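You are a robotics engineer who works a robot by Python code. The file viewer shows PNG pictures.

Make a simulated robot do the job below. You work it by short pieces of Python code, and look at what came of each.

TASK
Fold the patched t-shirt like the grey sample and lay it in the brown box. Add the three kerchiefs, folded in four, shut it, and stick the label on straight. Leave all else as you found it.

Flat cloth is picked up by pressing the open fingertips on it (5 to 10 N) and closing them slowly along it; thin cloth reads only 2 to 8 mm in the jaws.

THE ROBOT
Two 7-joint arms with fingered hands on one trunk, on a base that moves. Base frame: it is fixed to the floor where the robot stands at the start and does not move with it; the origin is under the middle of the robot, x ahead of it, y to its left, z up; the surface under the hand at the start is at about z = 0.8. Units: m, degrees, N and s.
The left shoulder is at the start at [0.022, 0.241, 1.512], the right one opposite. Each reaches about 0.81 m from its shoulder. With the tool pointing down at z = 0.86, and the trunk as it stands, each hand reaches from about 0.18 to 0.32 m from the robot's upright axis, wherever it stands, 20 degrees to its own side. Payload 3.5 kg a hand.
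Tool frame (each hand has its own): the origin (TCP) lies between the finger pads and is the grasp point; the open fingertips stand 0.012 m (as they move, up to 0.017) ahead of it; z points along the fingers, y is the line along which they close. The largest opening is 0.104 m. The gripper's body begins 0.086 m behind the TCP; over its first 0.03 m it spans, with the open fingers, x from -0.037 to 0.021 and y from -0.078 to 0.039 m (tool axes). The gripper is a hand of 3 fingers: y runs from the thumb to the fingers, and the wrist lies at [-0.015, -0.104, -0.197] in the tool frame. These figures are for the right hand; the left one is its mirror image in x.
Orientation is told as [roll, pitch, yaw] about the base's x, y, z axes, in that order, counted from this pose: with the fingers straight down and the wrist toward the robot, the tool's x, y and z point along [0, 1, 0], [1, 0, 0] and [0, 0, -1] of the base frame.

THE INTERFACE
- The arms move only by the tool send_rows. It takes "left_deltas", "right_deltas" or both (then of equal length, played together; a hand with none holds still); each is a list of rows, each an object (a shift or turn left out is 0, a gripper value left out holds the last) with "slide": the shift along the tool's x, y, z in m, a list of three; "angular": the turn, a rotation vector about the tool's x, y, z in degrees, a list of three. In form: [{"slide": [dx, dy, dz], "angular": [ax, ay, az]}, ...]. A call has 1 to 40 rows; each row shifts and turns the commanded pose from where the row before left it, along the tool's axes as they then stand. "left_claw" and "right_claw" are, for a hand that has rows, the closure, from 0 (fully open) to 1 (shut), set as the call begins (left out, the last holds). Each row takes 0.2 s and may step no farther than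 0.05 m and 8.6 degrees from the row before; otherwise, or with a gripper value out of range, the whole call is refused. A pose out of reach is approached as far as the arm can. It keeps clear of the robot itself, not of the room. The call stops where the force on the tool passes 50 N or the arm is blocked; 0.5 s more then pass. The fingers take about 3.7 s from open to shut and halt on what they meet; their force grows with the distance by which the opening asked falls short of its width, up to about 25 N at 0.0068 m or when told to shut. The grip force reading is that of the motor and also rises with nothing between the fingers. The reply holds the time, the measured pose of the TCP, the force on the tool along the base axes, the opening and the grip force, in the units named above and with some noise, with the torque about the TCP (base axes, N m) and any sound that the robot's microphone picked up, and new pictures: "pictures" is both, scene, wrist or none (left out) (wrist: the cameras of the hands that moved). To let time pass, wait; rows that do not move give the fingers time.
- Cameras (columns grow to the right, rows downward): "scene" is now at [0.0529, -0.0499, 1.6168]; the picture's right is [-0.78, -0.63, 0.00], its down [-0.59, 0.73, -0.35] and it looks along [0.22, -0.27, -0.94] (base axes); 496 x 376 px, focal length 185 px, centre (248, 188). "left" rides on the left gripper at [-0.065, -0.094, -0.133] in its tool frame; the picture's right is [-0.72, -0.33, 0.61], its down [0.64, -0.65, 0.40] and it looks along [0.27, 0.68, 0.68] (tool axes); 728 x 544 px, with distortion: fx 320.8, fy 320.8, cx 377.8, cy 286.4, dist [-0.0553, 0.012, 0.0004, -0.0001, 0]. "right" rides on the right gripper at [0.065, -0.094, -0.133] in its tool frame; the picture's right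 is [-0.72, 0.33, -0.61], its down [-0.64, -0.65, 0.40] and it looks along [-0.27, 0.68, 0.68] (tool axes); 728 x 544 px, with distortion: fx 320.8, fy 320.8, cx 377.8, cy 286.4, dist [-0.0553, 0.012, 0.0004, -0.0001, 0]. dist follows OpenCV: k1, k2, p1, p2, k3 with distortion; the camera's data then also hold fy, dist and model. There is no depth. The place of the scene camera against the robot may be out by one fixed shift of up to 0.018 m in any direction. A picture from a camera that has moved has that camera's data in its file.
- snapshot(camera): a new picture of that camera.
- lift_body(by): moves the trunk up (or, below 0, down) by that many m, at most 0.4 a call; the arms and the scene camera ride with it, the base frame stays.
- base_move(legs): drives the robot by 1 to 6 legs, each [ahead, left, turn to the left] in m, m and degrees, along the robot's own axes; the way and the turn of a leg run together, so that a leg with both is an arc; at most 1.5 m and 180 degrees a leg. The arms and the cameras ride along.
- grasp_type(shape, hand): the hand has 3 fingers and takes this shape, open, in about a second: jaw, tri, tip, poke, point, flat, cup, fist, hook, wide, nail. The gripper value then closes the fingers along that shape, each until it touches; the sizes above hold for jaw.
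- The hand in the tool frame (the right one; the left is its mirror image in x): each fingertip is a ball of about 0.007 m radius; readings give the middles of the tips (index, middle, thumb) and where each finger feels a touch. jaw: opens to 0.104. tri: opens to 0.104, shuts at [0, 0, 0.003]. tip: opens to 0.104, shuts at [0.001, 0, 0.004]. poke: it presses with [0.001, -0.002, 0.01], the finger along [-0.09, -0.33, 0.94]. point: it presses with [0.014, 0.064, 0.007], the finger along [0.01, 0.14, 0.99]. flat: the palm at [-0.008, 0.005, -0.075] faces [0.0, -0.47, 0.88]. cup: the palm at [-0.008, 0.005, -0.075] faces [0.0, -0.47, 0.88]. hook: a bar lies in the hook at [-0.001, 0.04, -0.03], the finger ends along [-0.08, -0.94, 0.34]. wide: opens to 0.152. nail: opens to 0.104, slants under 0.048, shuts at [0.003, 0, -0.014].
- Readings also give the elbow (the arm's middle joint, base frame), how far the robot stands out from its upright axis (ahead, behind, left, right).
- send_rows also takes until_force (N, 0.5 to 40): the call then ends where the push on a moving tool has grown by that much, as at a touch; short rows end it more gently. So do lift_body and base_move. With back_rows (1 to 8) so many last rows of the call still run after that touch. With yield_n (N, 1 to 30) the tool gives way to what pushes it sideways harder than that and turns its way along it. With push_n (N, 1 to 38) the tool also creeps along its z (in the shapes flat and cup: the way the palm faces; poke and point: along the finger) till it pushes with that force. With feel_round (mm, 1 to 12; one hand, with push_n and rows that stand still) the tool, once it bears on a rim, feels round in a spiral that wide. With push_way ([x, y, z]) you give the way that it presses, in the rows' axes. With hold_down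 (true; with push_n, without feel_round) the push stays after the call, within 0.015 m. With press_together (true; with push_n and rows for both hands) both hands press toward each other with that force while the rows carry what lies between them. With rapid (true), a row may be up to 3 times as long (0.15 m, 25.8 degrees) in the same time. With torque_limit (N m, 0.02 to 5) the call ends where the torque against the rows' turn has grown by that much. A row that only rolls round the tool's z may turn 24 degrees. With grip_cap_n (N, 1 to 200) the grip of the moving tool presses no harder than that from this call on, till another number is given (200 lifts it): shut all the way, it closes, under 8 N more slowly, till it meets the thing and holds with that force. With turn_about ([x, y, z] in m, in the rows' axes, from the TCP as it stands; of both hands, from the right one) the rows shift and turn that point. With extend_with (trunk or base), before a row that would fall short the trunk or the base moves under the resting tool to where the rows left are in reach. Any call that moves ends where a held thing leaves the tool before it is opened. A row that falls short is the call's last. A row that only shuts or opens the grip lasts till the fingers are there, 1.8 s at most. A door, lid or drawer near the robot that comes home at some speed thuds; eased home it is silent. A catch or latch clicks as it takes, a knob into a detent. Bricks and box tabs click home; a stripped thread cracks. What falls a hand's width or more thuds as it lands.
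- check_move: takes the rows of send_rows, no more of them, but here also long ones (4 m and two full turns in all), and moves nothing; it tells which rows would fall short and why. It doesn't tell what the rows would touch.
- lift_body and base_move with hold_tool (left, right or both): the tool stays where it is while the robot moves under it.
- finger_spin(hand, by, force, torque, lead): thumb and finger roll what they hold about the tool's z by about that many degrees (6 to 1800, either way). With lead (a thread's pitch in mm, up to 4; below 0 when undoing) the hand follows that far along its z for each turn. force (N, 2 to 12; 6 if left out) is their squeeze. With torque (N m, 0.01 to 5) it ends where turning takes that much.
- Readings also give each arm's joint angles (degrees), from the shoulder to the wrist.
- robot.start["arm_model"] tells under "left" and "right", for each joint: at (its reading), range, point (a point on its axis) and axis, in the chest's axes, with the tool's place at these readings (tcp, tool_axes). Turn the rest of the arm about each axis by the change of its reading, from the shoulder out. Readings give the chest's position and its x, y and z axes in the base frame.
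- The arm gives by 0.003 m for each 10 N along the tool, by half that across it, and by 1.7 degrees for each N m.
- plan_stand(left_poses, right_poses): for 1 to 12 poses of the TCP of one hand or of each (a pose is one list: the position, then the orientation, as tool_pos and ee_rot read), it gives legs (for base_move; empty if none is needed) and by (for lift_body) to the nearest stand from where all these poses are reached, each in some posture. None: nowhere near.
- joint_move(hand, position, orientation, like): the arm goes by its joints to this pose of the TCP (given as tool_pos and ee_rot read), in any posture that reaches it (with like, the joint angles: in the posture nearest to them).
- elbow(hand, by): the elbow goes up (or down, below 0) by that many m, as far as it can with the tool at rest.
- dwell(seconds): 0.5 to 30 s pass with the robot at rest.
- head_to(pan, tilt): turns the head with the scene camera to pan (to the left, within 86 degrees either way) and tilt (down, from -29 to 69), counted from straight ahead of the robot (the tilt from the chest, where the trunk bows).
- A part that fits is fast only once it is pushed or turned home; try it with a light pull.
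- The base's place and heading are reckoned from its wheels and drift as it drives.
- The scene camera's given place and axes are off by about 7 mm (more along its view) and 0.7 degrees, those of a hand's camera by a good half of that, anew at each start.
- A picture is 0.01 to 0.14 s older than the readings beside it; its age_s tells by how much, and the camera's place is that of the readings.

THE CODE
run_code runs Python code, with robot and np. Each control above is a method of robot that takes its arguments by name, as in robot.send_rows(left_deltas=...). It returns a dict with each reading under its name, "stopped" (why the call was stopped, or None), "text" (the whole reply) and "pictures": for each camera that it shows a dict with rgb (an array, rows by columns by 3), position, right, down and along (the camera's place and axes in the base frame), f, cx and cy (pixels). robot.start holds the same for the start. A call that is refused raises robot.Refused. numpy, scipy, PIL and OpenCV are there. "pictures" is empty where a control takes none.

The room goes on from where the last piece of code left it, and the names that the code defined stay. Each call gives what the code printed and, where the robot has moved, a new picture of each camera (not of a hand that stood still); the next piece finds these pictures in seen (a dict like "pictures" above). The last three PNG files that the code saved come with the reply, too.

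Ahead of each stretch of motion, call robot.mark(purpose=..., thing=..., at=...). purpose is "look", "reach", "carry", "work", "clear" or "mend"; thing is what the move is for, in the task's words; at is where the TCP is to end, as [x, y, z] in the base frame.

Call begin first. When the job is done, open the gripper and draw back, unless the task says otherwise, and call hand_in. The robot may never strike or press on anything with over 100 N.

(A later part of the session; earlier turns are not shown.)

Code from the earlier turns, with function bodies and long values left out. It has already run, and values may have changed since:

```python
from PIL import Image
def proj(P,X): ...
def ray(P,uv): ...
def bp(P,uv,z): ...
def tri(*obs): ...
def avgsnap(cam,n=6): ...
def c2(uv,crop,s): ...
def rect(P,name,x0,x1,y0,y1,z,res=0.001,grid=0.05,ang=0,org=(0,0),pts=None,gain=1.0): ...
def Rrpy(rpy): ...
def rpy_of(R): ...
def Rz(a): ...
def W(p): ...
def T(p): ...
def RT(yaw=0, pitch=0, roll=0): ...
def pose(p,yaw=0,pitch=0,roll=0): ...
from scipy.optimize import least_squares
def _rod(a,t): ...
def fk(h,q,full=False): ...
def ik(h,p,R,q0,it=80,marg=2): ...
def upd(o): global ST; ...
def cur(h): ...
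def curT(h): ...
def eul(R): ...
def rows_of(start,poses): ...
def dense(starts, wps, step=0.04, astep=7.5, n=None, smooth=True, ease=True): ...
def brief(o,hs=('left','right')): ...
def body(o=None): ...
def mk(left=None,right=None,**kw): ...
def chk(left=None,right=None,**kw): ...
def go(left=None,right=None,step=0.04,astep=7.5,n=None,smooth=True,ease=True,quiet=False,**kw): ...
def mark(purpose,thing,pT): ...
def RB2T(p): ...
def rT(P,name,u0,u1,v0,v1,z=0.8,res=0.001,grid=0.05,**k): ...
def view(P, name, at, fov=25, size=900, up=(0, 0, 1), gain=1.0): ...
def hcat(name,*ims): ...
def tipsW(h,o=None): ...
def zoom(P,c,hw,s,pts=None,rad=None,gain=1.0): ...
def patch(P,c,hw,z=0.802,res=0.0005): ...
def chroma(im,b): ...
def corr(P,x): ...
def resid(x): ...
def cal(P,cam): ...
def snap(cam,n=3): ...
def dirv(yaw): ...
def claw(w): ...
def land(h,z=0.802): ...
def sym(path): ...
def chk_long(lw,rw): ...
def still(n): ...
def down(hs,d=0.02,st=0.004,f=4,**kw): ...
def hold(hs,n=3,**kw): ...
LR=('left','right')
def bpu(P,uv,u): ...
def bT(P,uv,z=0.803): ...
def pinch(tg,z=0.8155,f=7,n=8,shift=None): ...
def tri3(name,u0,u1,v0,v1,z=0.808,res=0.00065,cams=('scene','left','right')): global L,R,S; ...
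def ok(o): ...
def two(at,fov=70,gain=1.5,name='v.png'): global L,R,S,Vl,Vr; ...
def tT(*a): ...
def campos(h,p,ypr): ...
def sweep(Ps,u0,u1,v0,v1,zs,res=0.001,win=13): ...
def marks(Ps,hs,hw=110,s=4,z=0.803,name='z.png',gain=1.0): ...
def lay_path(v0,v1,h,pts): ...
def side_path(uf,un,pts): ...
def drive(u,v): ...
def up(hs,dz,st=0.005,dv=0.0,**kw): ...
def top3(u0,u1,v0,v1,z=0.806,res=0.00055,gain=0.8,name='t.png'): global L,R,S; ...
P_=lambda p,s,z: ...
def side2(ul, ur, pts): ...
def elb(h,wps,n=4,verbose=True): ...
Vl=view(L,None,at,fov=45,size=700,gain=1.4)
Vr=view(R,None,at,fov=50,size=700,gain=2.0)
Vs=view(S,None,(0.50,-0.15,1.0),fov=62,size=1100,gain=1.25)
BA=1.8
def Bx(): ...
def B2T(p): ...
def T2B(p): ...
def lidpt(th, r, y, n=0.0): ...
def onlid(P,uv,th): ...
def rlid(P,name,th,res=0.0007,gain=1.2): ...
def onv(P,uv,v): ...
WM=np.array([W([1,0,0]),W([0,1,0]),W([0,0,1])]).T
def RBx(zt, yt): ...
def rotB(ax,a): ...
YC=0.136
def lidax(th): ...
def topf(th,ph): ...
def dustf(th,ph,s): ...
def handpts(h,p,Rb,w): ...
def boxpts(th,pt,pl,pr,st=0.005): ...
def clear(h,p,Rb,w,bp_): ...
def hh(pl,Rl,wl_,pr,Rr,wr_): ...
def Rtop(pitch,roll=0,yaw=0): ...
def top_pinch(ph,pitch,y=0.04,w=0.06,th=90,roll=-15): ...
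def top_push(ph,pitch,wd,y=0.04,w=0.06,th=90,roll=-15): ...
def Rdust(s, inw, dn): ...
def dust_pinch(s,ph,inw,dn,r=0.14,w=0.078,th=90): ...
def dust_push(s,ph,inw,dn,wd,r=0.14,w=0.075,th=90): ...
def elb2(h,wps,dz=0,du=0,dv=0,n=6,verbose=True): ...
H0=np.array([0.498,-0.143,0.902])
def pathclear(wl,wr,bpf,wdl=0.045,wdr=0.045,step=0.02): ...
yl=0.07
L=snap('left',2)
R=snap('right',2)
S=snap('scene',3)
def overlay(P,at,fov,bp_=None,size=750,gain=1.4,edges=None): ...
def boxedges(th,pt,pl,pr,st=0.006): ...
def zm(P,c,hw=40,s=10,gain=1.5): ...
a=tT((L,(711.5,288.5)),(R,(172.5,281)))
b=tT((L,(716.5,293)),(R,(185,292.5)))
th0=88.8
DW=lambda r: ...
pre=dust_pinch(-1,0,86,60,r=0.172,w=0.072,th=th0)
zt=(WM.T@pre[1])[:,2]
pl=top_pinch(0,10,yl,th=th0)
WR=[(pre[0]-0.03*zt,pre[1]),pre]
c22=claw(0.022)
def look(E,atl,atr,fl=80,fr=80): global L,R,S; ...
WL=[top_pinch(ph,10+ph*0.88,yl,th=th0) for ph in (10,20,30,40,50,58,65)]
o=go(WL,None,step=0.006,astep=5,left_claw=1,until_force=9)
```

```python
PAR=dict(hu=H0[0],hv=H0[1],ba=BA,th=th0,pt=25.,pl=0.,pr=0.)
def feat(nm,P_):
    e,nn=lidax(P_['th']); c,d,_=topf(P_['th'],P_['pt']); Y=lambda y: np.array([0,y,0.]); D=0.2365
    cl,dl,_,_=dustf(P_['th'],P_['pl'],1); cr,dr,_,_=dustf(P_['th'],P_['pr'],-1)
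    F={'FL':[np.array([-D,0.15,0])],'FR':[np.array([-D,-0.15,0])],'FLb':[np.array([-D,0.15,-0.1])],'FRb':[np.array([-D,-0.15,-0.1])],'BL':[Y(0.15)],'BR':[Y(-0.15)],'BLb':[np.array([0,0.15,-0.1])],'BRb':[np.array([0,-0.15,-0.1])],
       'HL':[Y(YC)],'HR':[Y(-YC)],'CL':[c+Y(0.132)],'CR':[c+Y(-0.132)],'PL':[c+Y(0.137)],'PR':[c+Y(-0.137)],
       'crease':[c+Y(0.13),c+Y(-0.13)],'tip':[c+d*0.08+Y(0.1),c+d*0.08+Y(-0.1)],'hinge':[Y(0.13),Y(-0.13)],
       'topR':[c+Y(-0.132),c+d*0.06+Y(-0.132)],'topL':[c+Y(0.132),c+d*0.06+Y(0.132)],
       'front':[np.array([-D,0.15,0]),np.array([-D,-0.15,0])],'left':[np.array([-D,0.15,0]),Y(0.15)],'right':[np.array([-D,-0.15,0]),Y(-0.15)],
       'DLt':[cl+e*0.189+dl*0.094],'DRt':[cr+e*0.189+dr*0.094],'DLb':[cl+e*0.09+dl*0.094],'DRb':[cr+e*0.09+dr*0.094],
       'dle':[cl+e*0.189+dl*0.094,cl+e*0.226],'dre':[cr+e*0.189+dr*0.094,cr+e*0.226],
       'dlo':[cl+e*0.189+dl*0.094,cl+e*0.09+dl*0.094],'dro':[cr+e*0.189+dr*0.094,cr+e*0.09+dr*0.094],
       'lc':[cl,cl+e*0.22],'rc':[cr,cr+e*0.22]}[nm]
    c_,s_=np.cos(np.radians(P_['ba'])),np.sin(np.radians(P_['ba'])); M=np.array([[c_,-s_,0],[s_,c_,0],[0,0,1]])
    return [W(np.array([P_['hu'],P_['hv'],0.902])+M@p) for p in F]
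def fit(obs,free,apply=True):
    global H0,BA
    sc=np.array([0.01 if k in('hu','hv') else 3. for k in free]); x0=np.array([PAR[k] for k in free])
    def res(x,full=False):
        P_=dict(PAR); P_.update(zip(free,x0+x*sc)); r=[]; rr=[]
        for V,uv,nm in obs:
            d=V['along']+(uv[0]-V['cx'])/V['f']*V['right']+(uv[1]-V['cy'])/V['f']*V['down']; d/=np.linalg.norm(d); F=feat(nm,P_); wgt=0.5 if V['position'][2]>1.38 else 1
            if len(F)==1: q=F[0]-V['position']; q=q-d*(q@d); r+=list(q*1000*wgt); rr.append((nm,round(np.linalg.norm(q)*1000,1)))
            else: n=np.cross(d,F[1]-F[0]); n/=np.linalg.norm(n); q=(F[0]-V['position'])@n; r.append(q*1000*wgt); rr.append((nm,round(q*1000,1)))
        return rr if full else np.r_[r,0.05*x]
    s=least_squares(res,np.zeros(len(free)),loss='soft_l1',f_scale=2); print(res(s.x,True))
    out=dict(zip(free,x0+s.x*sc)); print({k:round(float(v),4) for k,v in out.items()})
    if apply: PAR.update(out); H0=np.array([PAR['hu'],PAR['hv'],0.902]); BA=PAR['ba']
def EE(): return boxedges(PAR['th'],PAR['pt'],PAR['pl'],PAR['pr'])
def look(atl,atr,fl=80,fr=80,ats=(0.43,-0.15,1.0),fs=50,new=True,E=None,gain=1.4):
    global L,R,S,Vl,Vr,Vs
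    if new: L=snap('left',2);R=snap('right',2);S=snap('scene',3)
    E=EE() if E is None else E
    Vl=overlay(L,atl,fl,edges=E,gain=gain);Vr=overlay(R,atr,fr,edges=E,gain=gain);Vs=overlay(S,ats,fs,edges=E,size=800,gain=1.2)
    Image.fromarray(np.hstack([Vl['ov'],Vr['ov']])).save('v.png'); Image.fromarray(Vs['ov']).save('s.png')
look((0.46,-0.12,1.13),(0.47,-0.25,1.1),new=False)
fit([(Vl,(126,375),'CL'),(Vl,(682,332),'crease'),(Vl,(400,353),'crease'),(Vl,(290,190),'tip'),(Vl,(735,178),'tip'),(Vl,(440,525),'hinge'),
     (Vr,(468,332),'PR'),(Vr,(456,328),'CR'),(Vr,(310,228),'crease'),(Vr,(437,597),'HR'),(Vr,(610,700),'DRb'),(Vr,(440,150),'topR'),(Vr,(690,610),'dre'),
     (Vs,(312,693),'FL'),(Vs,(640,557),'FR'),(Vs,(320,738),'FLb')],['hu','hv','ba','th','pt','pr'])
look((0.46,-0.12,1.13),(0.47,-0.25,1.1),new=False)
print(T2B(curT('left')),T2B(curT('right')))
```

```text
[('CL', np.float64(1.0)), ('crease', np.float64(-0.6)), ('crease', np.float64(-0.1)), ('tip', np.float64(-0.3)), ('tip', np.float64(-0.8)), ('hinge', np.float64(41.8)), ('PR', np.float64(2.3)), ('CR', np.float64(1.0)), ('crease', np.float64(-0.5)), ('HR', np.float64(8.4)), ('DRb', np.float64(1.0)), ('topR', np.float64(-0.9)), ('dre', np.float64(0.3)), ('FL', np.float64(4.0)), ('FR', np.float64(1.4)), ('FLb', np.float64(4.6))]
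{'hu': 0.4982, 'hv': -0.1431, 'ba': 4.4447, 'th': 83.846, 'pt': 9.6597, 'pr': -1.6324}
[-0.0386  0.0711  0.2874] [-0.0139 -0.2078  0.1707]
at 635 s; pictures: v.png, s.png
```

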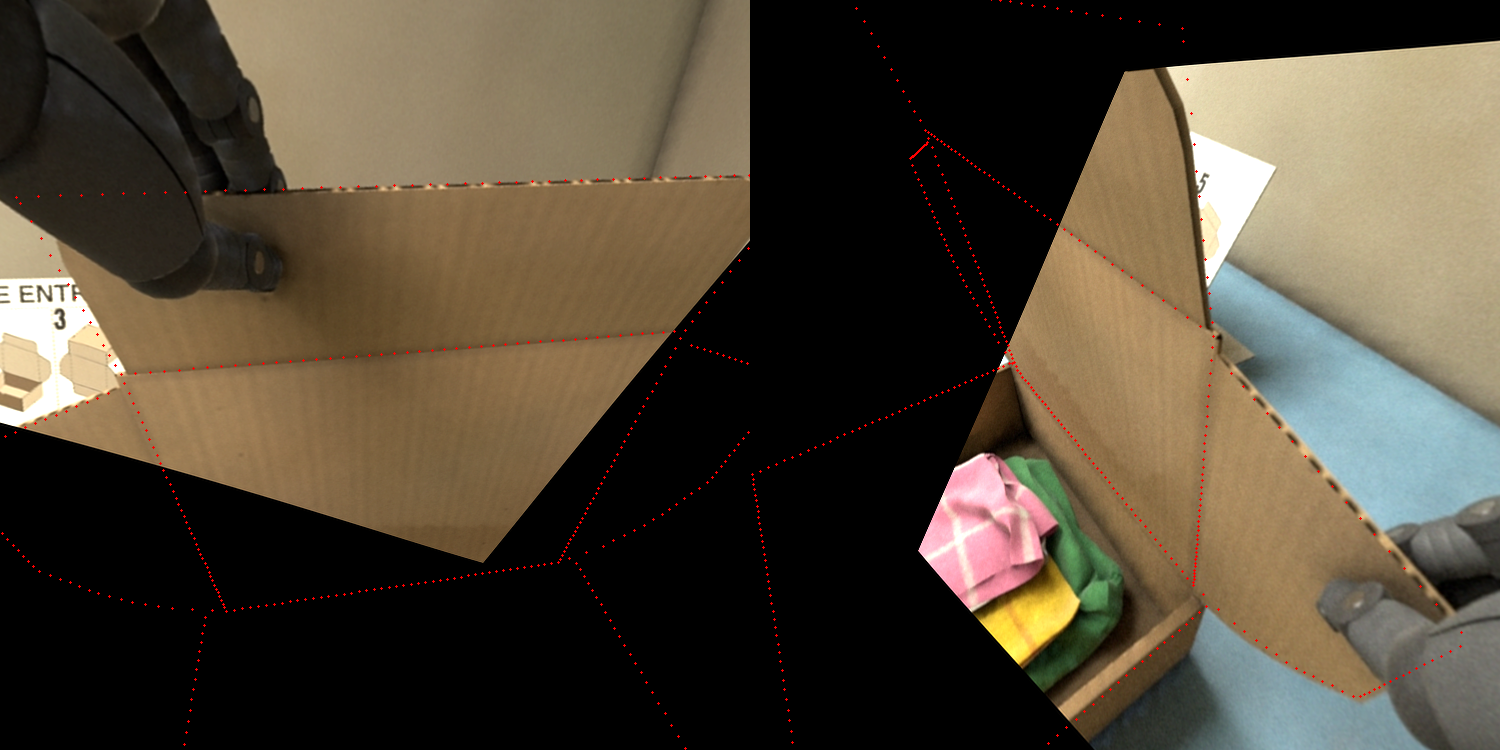

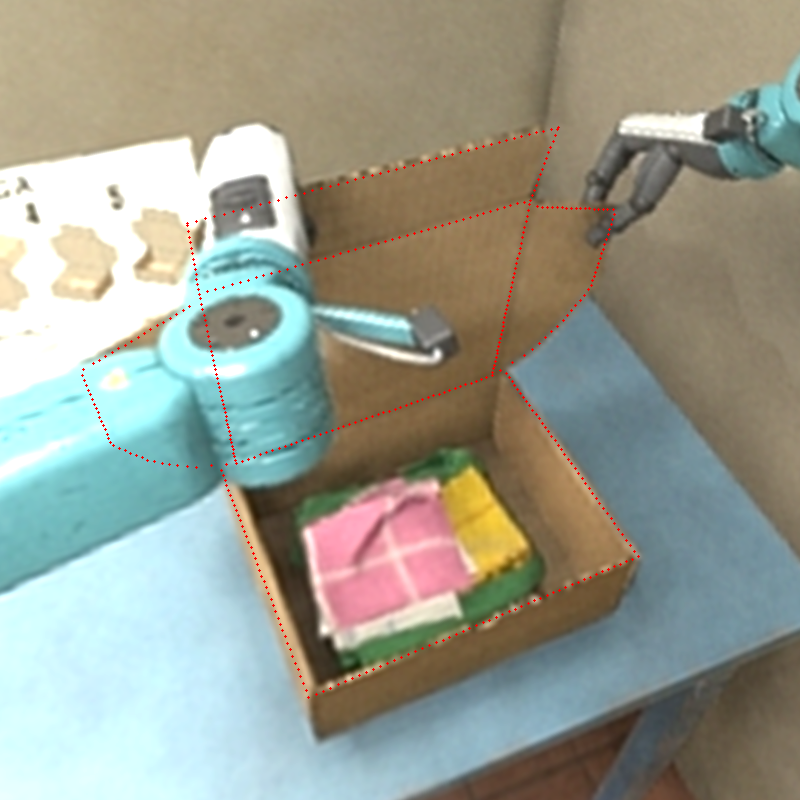

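```python
BA=2.8
WL=[top_pinch(ph,pit,0.071,w=0.0573,th=th) for ph,pit,th in ((16,50,85),(25,59,86.5),(36,68,87.5),(48,75,88),(60,78,88.3))]
for p,_ in WL: print(np.round(p,4))
elb2('left',WL); chk(WL,None,step=0.008)
o=go(WL,None,step=0.006,astep=4,left_claw=1,until_force=20)
brief(o,['right']); print(T(o['left_wrist_torque']),T(o['right_wrist_torque']))
PAR.update(ba=2.8,th=88.3,pt=60)
look((0.46,-0.12,1.13),(0.47,-0.25,1.1),fl=100)
```

```text
[ 0.454  -0.0742  1.1876]
[ 0.4533 -0.0742  1.1849]
[ 0.449  -0.0744  1.1796]
[ 0.4428 -0.0747  1.1717]
[ 0.4375 -0.075   1.1621]
[ 0.454 -0.074  1.188] elbow [0.167 0.249 1.258] wrist [ 0.241 -0.019  1.228] q [ 58   5 -88  86 -32 -70 102] err 0.0002
[ 0.453 -0.074  1.185] elbow [0.161 0.244 1.248] wrist [ 0.236 -0.019  1.192] q [ 56   4 -92  82 -44 -71 109] err 0.0002
[ 0.449 -0.074  1.18 ] elbow [0.154 0.235 1.239] wrist [ 0.234 -0.019  1.153] q [ 55   2 -96  75 -56 -74 117] err 0.0002
[ 0.443 -0.075  1.172] elbow [0.147 0.222 1.231] wrist [ 0.232 -0.019  1.119] q [  53    0 -100   68  -64  -77  123] err 0.0002
[ 0.437 -0.075  1.162] elbow [0.141 0.214 1.226] wrist [ 0.23  -0.019  1.099] q [  51   -2 -101   63  -68  -79  126] err 0.0001
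7 rows: every row is in reach
left fingertips at the last pose, as now bent (base frame): [[0.372, -0.253, 1.168], [0.381, -0.24, 1.164], [0.37, -0.247, 1.156]]
t=638.0 stopped=None
 left T=[ 0.4367 -0.0756  1.1645] ypr=[  3.7  78.3 -16.1] F=[ 0.1 -1.3  4.8] w=0.0000 gf=24.7 q=[  51   -2 -100   64  -69  -79  126]
 left_touch: [[-0.0074, 0.0042, 0.0022], [0.0081, 0.0023, 0.0029], [-0.001, -0.0001, 0.0044]] | right_touch: [[0.005, 0.0003, 0.003], [-0.011, 0.0007, 0.0024], [0.0005, -0.0033, 0.0014]] | left joints allow a turn about the tool's z of: [150.0, -40.0] | stops so far: 1
t=638.0 stopped=None
 right T=[ 0.4997 -0.3514  1.0728] ypr=[-2.2 -0.  30. ] F=[1.8 0.  0.7] w=0.0000 gf=25.0 q=[ 40  32  -7  53  64 -61  -7]
 left_touch: [[-0.0074, 0.0042, 0.0022], [0.0081, 0.0023, 0.0029], [-0.001, -0.0001, 0.0044]] | right_touch: [[0.005, 0.0003, 0.003], [-0.011, 0.0007, 0.0024], [0.0005, -0.0033, 0.0014]] | left joints allow a turn about the tool's z of: [150.0, -40.0] | stops so far: 1
[-0.1358 -0.3872  0.01  ] [-0.054   0.1729 -0.01  ]
at 638 s; pictures: scene, left, v.png, s.png
```

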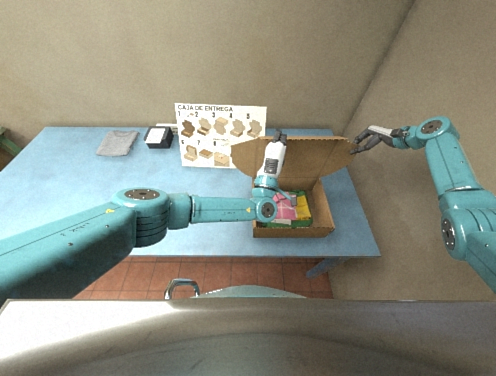

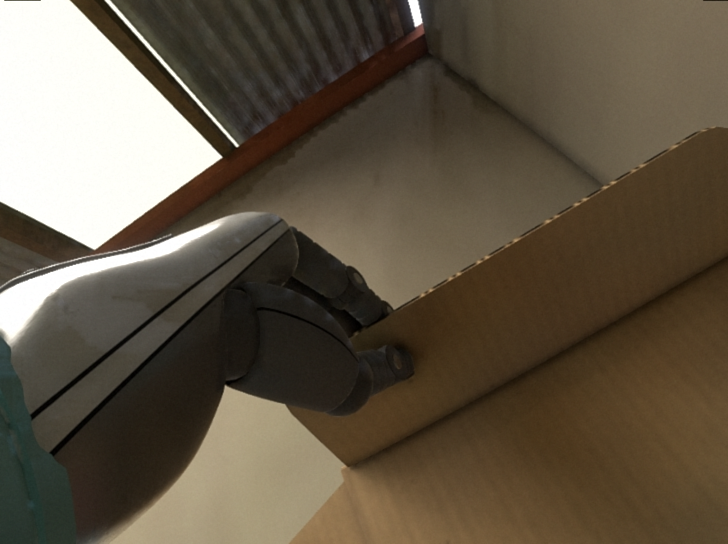

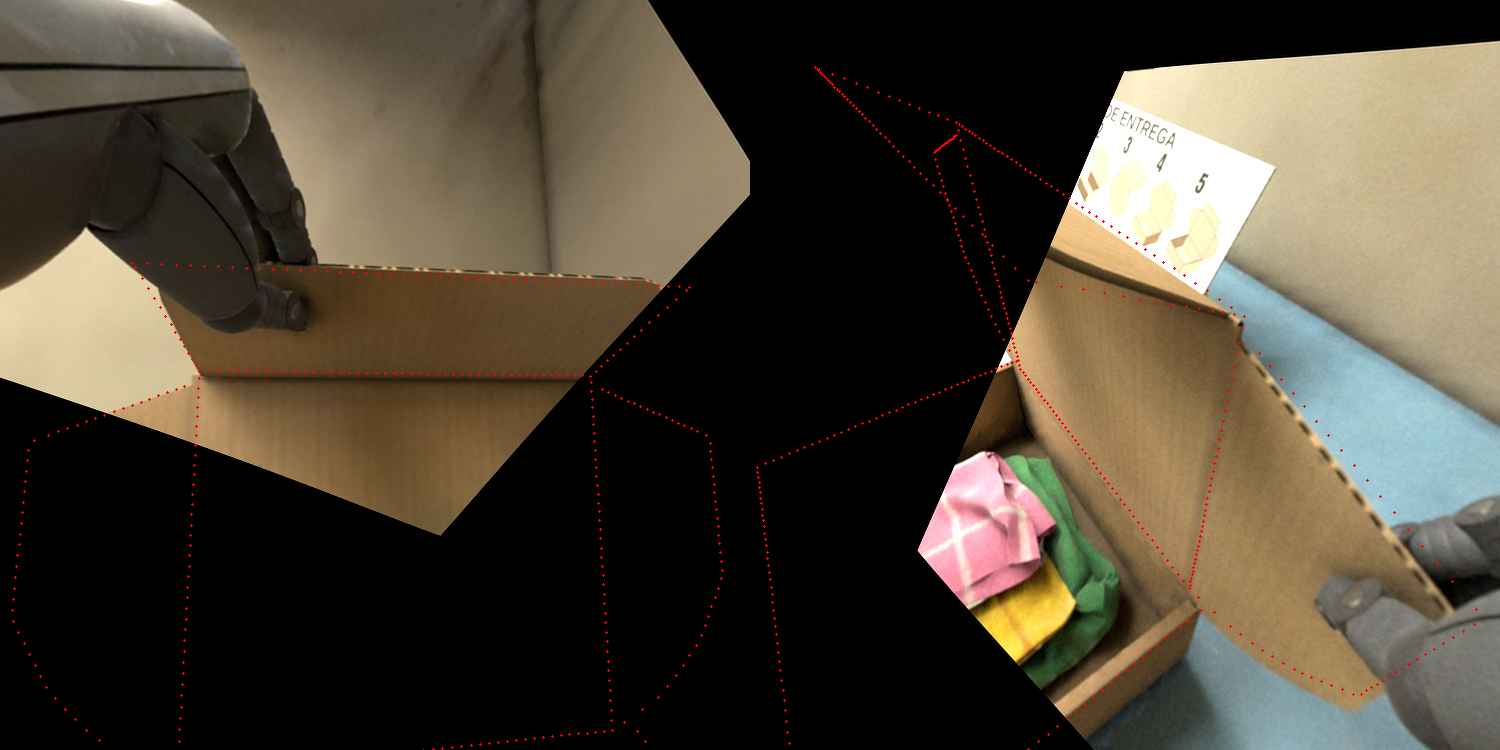

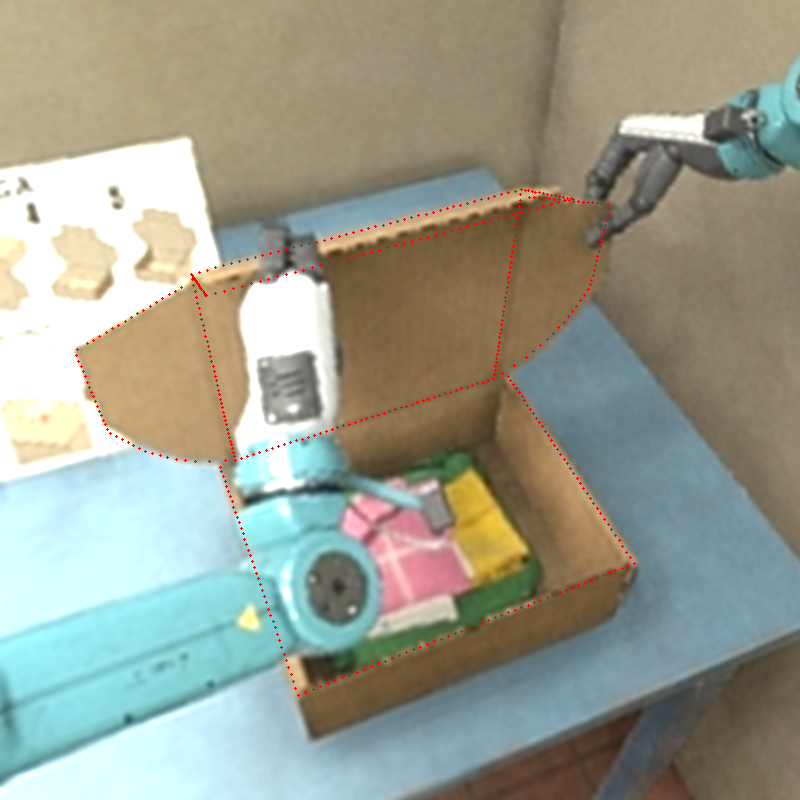

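```python
WL=[top_pinch(ph,pit,0.071,w=0.058,th=88.3) for ph,pit in ((70,79),(80,79),(90,78))]
o=go(WL,None,step=0.008,astep=4,left_claw=1,ease=False)
print(T(o['left_wrist_torque']))
if not o['stopped'] and np.linalg.norm(o['left_wrist_force'])<18:
    c30=claw(0.030)
    WL=[top_push(ph,pit,wd,0.071,w=0.059,th=88.3) for ph,pit,wd in ((100,75,0.008),(110,70,0.018),(122,64,0.028),(135,58,0.030))]
    o=go(WL,None,step=0.009,astep=4,left_claw=c30)
    brief(o,['right']); print(T(o['left_wrist_torque']),T(o['right_wrist_torque']))
PAR.update(pt=135)
look((0.46,-0.12,1.10),(0.47,-0.25,1.08),fl=100)
```

```text
t=639.5 stopped=None
 left T=[ 0.4296 -0.0756  1.1334] ypr=[  2.4  78.8 -14.5] F=[ 1.5 -0.7  3.6] w=0.0000 gf=25.0 q=[ 44  -4 -95  55 -79 -76 130]
 left_touch: [[-0.0061, 0.0012, 0.004], [0.0087, 0.0018, 0.0064], [-0.0009, -0.0023, 0.0023]] | right_touch: [[0.0049, 0.0008, 0.0021], [-0.0115, 0.0014, 0.0034], [0.0014, -0.0035, 0.0027]] | left joints allow a turn about the tool's z of: [270.0, -20.0] | stops so far: 1
[-0.1264 -0.5579  0.02  ]
t=641.5 stopped=None
 left T=[ 0.4249 -0.0738  1.0791] ypr=[  2.6  57.3 -14.6] F=[ 0.4 -0.2  0.5] w=0.0311 gf=0.2 q=[ 41   0 -88  67 -62 -65 118]
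 left_touch: [-, [0.0164, 0.0165, 0.0105], -] | right_touch: [[0.0051, 0.0003, 0.0029], [-0.0108, 0.0008, 0.0025], [0.0, -0.0036, 0.0014]] | left joints allow a turn about the tool's z of: [140.0, -30.0] | stops so far: 1
t=641.5 stopped=None
 right T=[ 0.5    -0.3512  1.0729] ypr=[-2.2 -0.1 30. ] F=[1.6 0.3 0.9] w=0.0000 gf=24.8 q=[ 40  33  -7  53  64 -61  -7]
 left_touch: [-, [0.0164, 0.0165, 0.0105], -] | right_touch: [[0.0051, 0.0003, 0.0029], [-0.0108, 0.0008, 0.0025], [0.0, -0.0036, 0.0014]] | left joints allow a turn about the tool's z of: [140.0, -30.0] | stops so far: 1
[-0.0739 -0.4038 -0.01  ] [-0.0712  0.1872 -0.01  ]
at 642 s; pictures: scene, left, v.png, s.png
```

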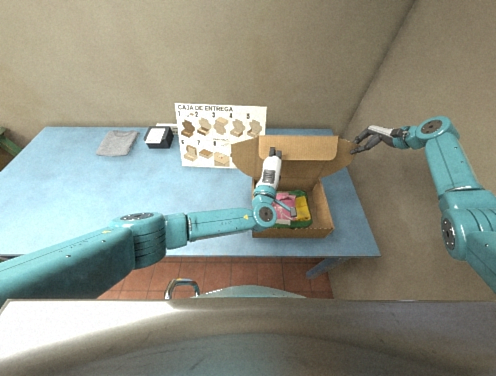

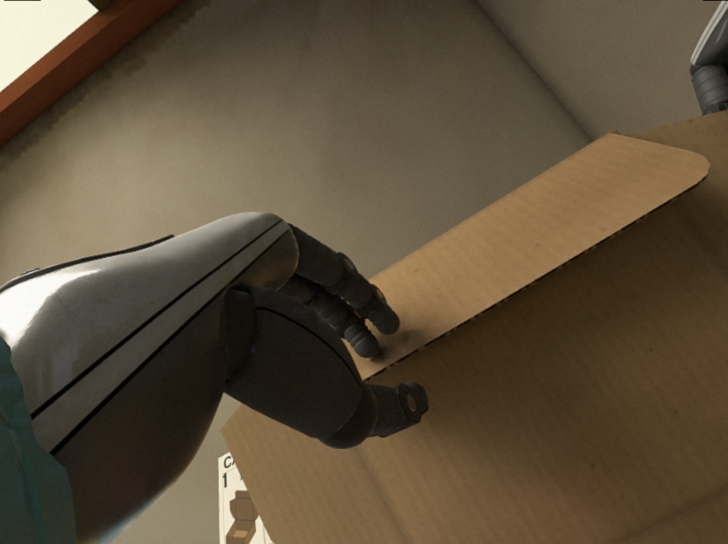

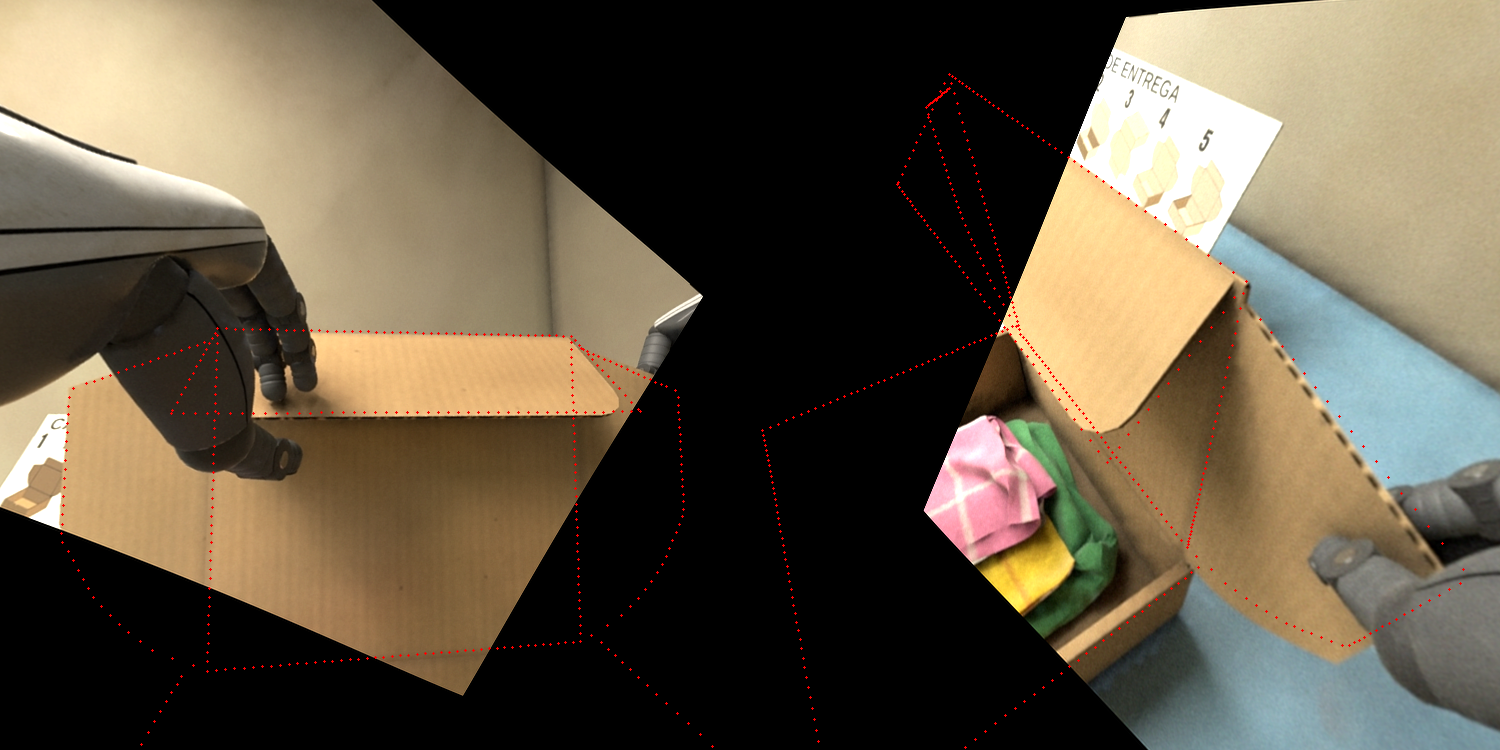

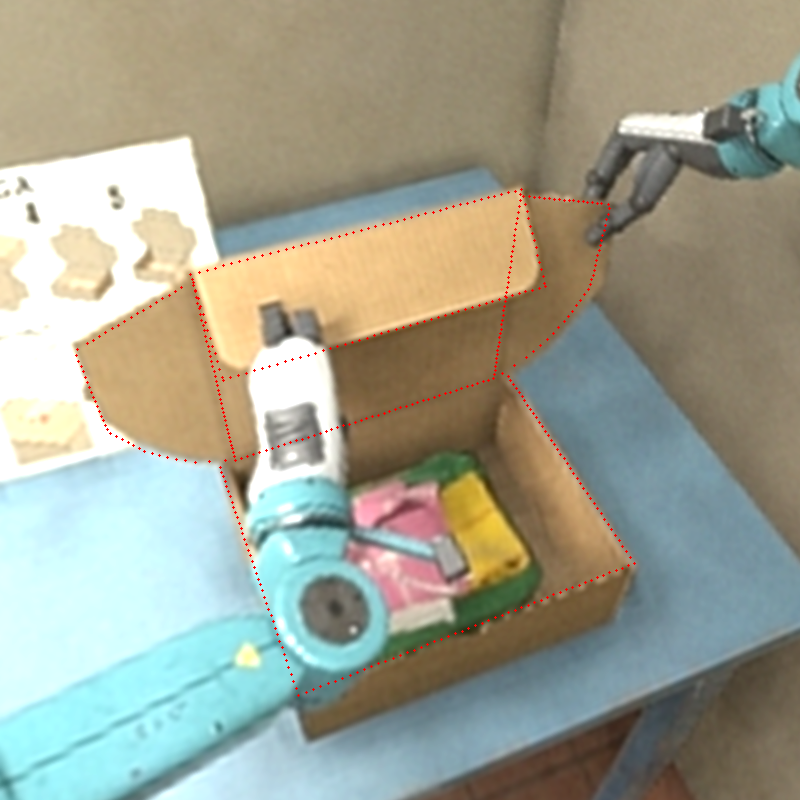

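```python
mark('clear',"brown box's front lid flap",top_push(85,66,0.03,0.071,w=0.066,th=88.3)[0])
WL=[top_push(ph,pit,0.031,0.071,w=w,th=88.3) for ph,pit,w in ((118,60,0.061),(102,63,0.063),(88,66,0.066))]
o=go(WL,None,step=0.012,astep=4,left_claw=c30)
print(T(o['left_wrist_torque']))
PAR.update(pt=100)
look((0.46,-0.12,1.10),(0.47,-0.25,1.08),fl=100)
```

```text
t=643.1 stopped=None
 left T=[ 0.411  -0.0747  1.124 ] ypr=[  3.2  65.7 -15.2] F=[ 2.3 -0.2 -2.7] w=0.0308 gf=0.0 q=[ 42   2 -90  74 -67 -72 116]
 left_touch: [-, [0.0127, 0.0172, 0.0054], -] | right_touch: [[0.0043, 0.0004, 0.0038], [-0.0107, 0.0003, 0.0034], [0.0011, -0.0035, 0.0021]] | left joints allow a turn about the tool's z of: [140.0, -40.0] | stops so far: 1
[-0.1443 -0.4674 -0.08  ]
at 643 s; pictures: scene, left, v.png, s.png
```

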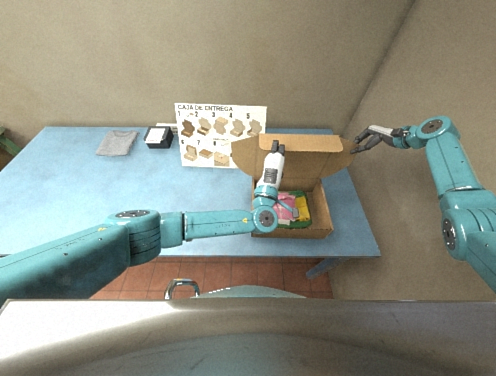

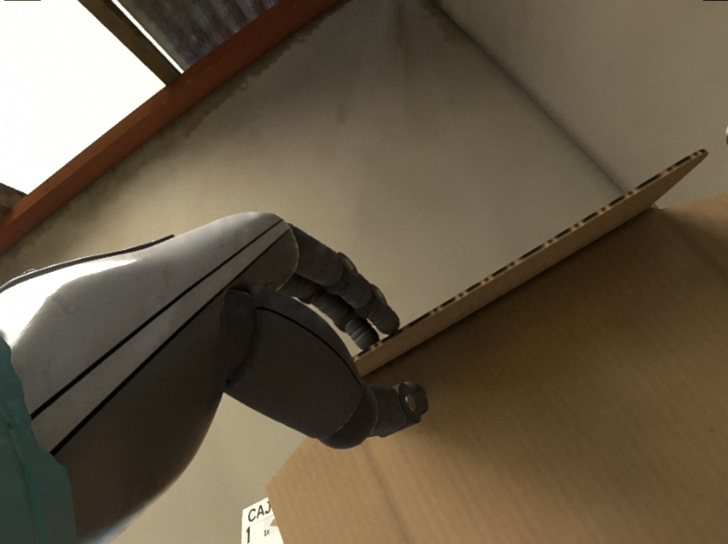

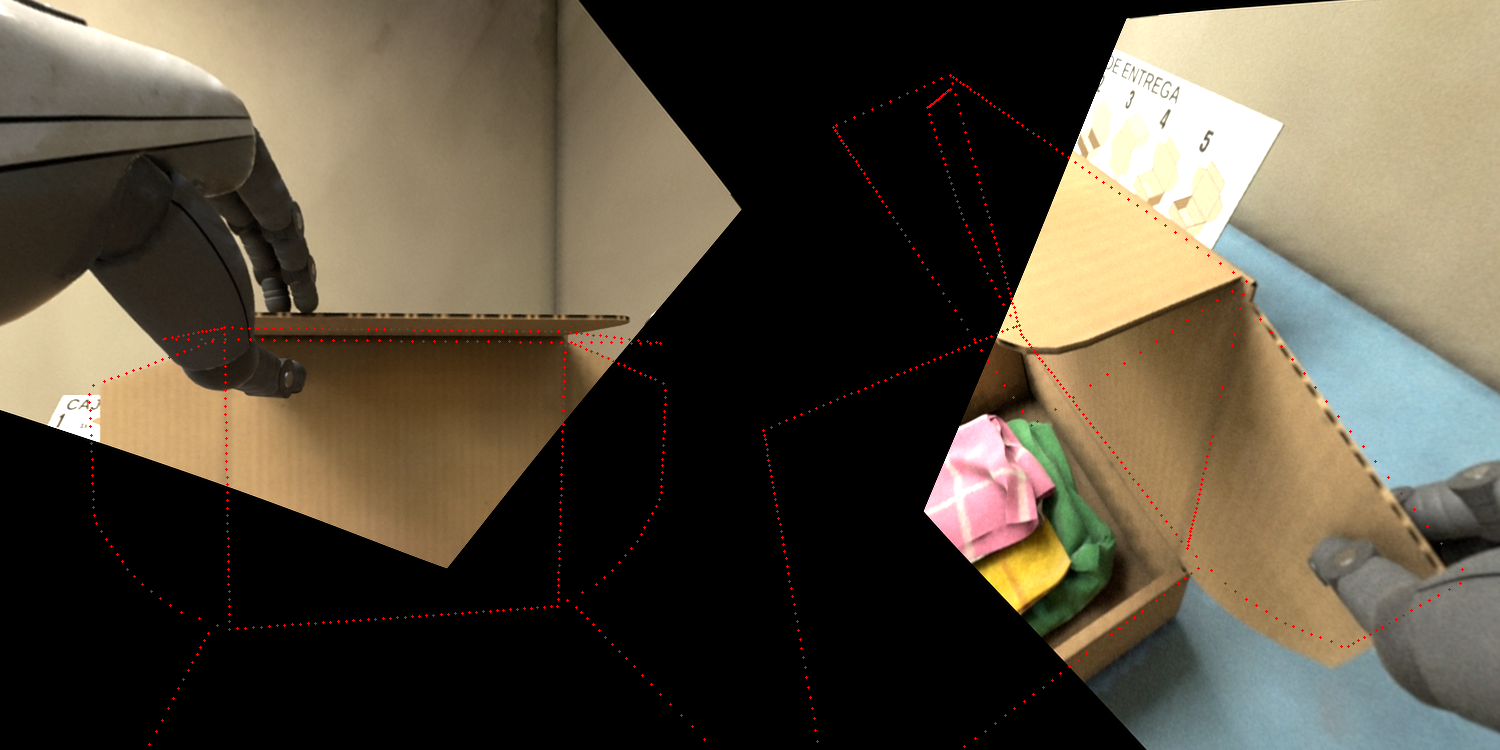

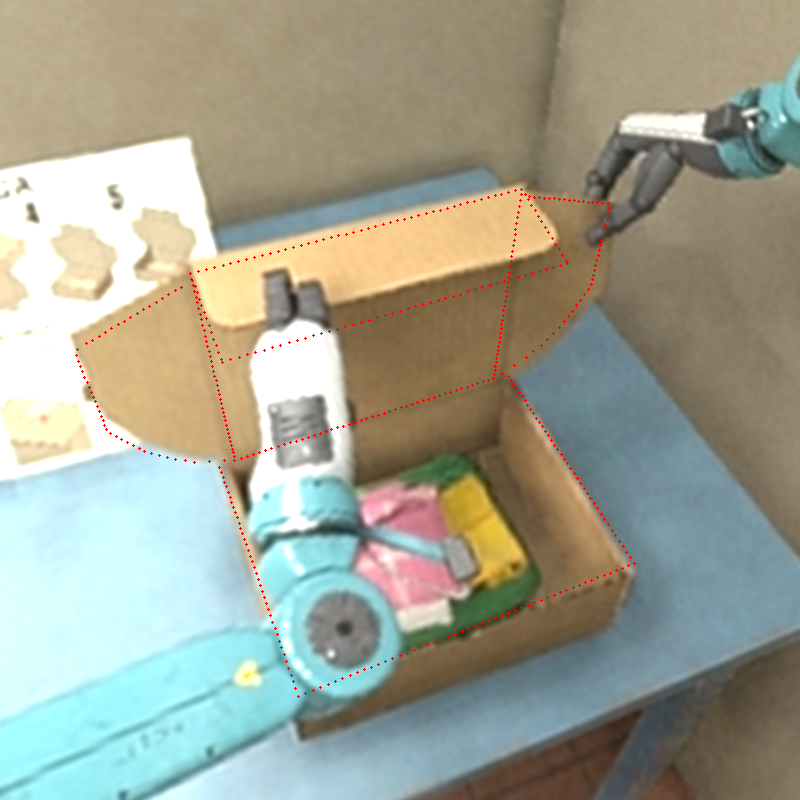

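```python
BA=1.8; PAR.update(ba=1.8,th=89)
prel=dust_pinch(1,0,86,48,r=0.172,w=0.072,th=89); ztl=(WM.T@prel[1])[:,2]
p0=top_push(76,66,0.031,0.071,w=0.078,th=88.3)
WL=[p0,(p0[0]+[-0.04,0.02,0.012],Rtop(55,-20)),((0.39,0.08,1.15),RT(5,25,-35)),(prel[0]-0.07*ztl+[-0.05,0.0,0.01],RT(5,5,-42)),(prel[0]-0.066*ztl+[-0.003,0,0],prel[1])]
for p,_ in WL: print(np.round(p,3))
pathclear(WL,None,boxpts(89,75,0,0),wdl=0.04,wdr=0.003); elb2('left',WL); o=chk(WL,None,step=0.03)
```

```text
[ 0.402 -0.074  1.141]
[ 0.362 -0.054  1.153]
[0.39 0.08 1.15]
[0.434 0.111 1.136]
[0.481 0.109 1.123]
16 rows {('left', 'top'): (-0.0, 2, 0), ('left', 'dl'): (0.036, 0, 15), ('right', 'dr'): (-0.001, 2, 0)}
[ 0.402 -0.074  1.141] elbow [0.114 0.245 1.195] wrist [ 0.187 -0.015  1.122] q [ 43   4 -90  80 -66 -72 113] err 0.0
[ 0.362 -0.054  1.153] elbow [0.106 0.296 1.195] wrist [0.152 0.021 1.171] q [ 42  14 -88 102 -53 -70 103] err 0.0
[0.39 0.08 1.15] elbow [0.091 0.438 1.273] wrist [0.22  0.191 1.244] q [ 51  44 -78 115  -7 -45 107] err 0.0
[0.434 0.111 1.136] elbow [0.121 0.443 1.332] wrist [0.306 0.244 1.263] q [ 69  45 -89  98  35 -26  97] err 0.0001
[0.481 0.109 1.123] elbow [0.159 0.406 1.356] wrist [0.363 0.24  1.26 ] q [  78   36 -100   81   57  -19   85] err 0.0001
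12 rows: every row is in reach
left fingertips at the last pose, as now bent (base frame): [[0.504, -0.108, 1.124], [0.509, -0.096, 1.113], [0.463, -0.089, 1.121]]
at 643 s; pictures: scene
```

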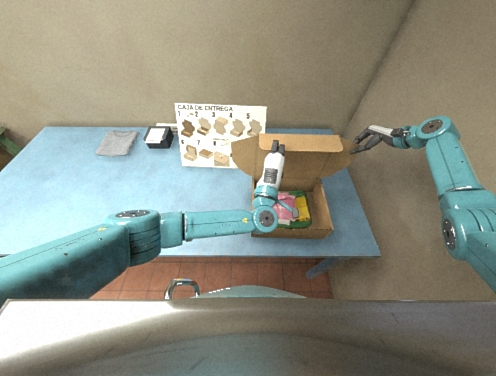

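```python
c45=claw(0.045)
o=go(WL[:2],None,step=0.016,left_claw=c45)
PAR.update(pt=75)
look((0.46,-0.12,1.12),(0.47,-0.25,1.08),fl=90)
```

```text
t=644.7 stopped=None
 left T=[ 0.3623 -0.0539  1.1529] ypr=[  1.6  55.1 -20. ] F=[ 2.7  0.1 -2.8] w=0.0451 gf=0.0 q=[ 42  14 -88 102 -53 -70 103]
 right_touch: [[0.0048, 0.0006, 0.0029], [-0.012, 0.0006, 0.0028], [0.0005, -0.0027, 0.0032]] | left joints allow a turn about the tool's z of: [150.0, -60.0] | stops so far: 1
at 645 s; pictures: scene, left, v.png, s.png
```

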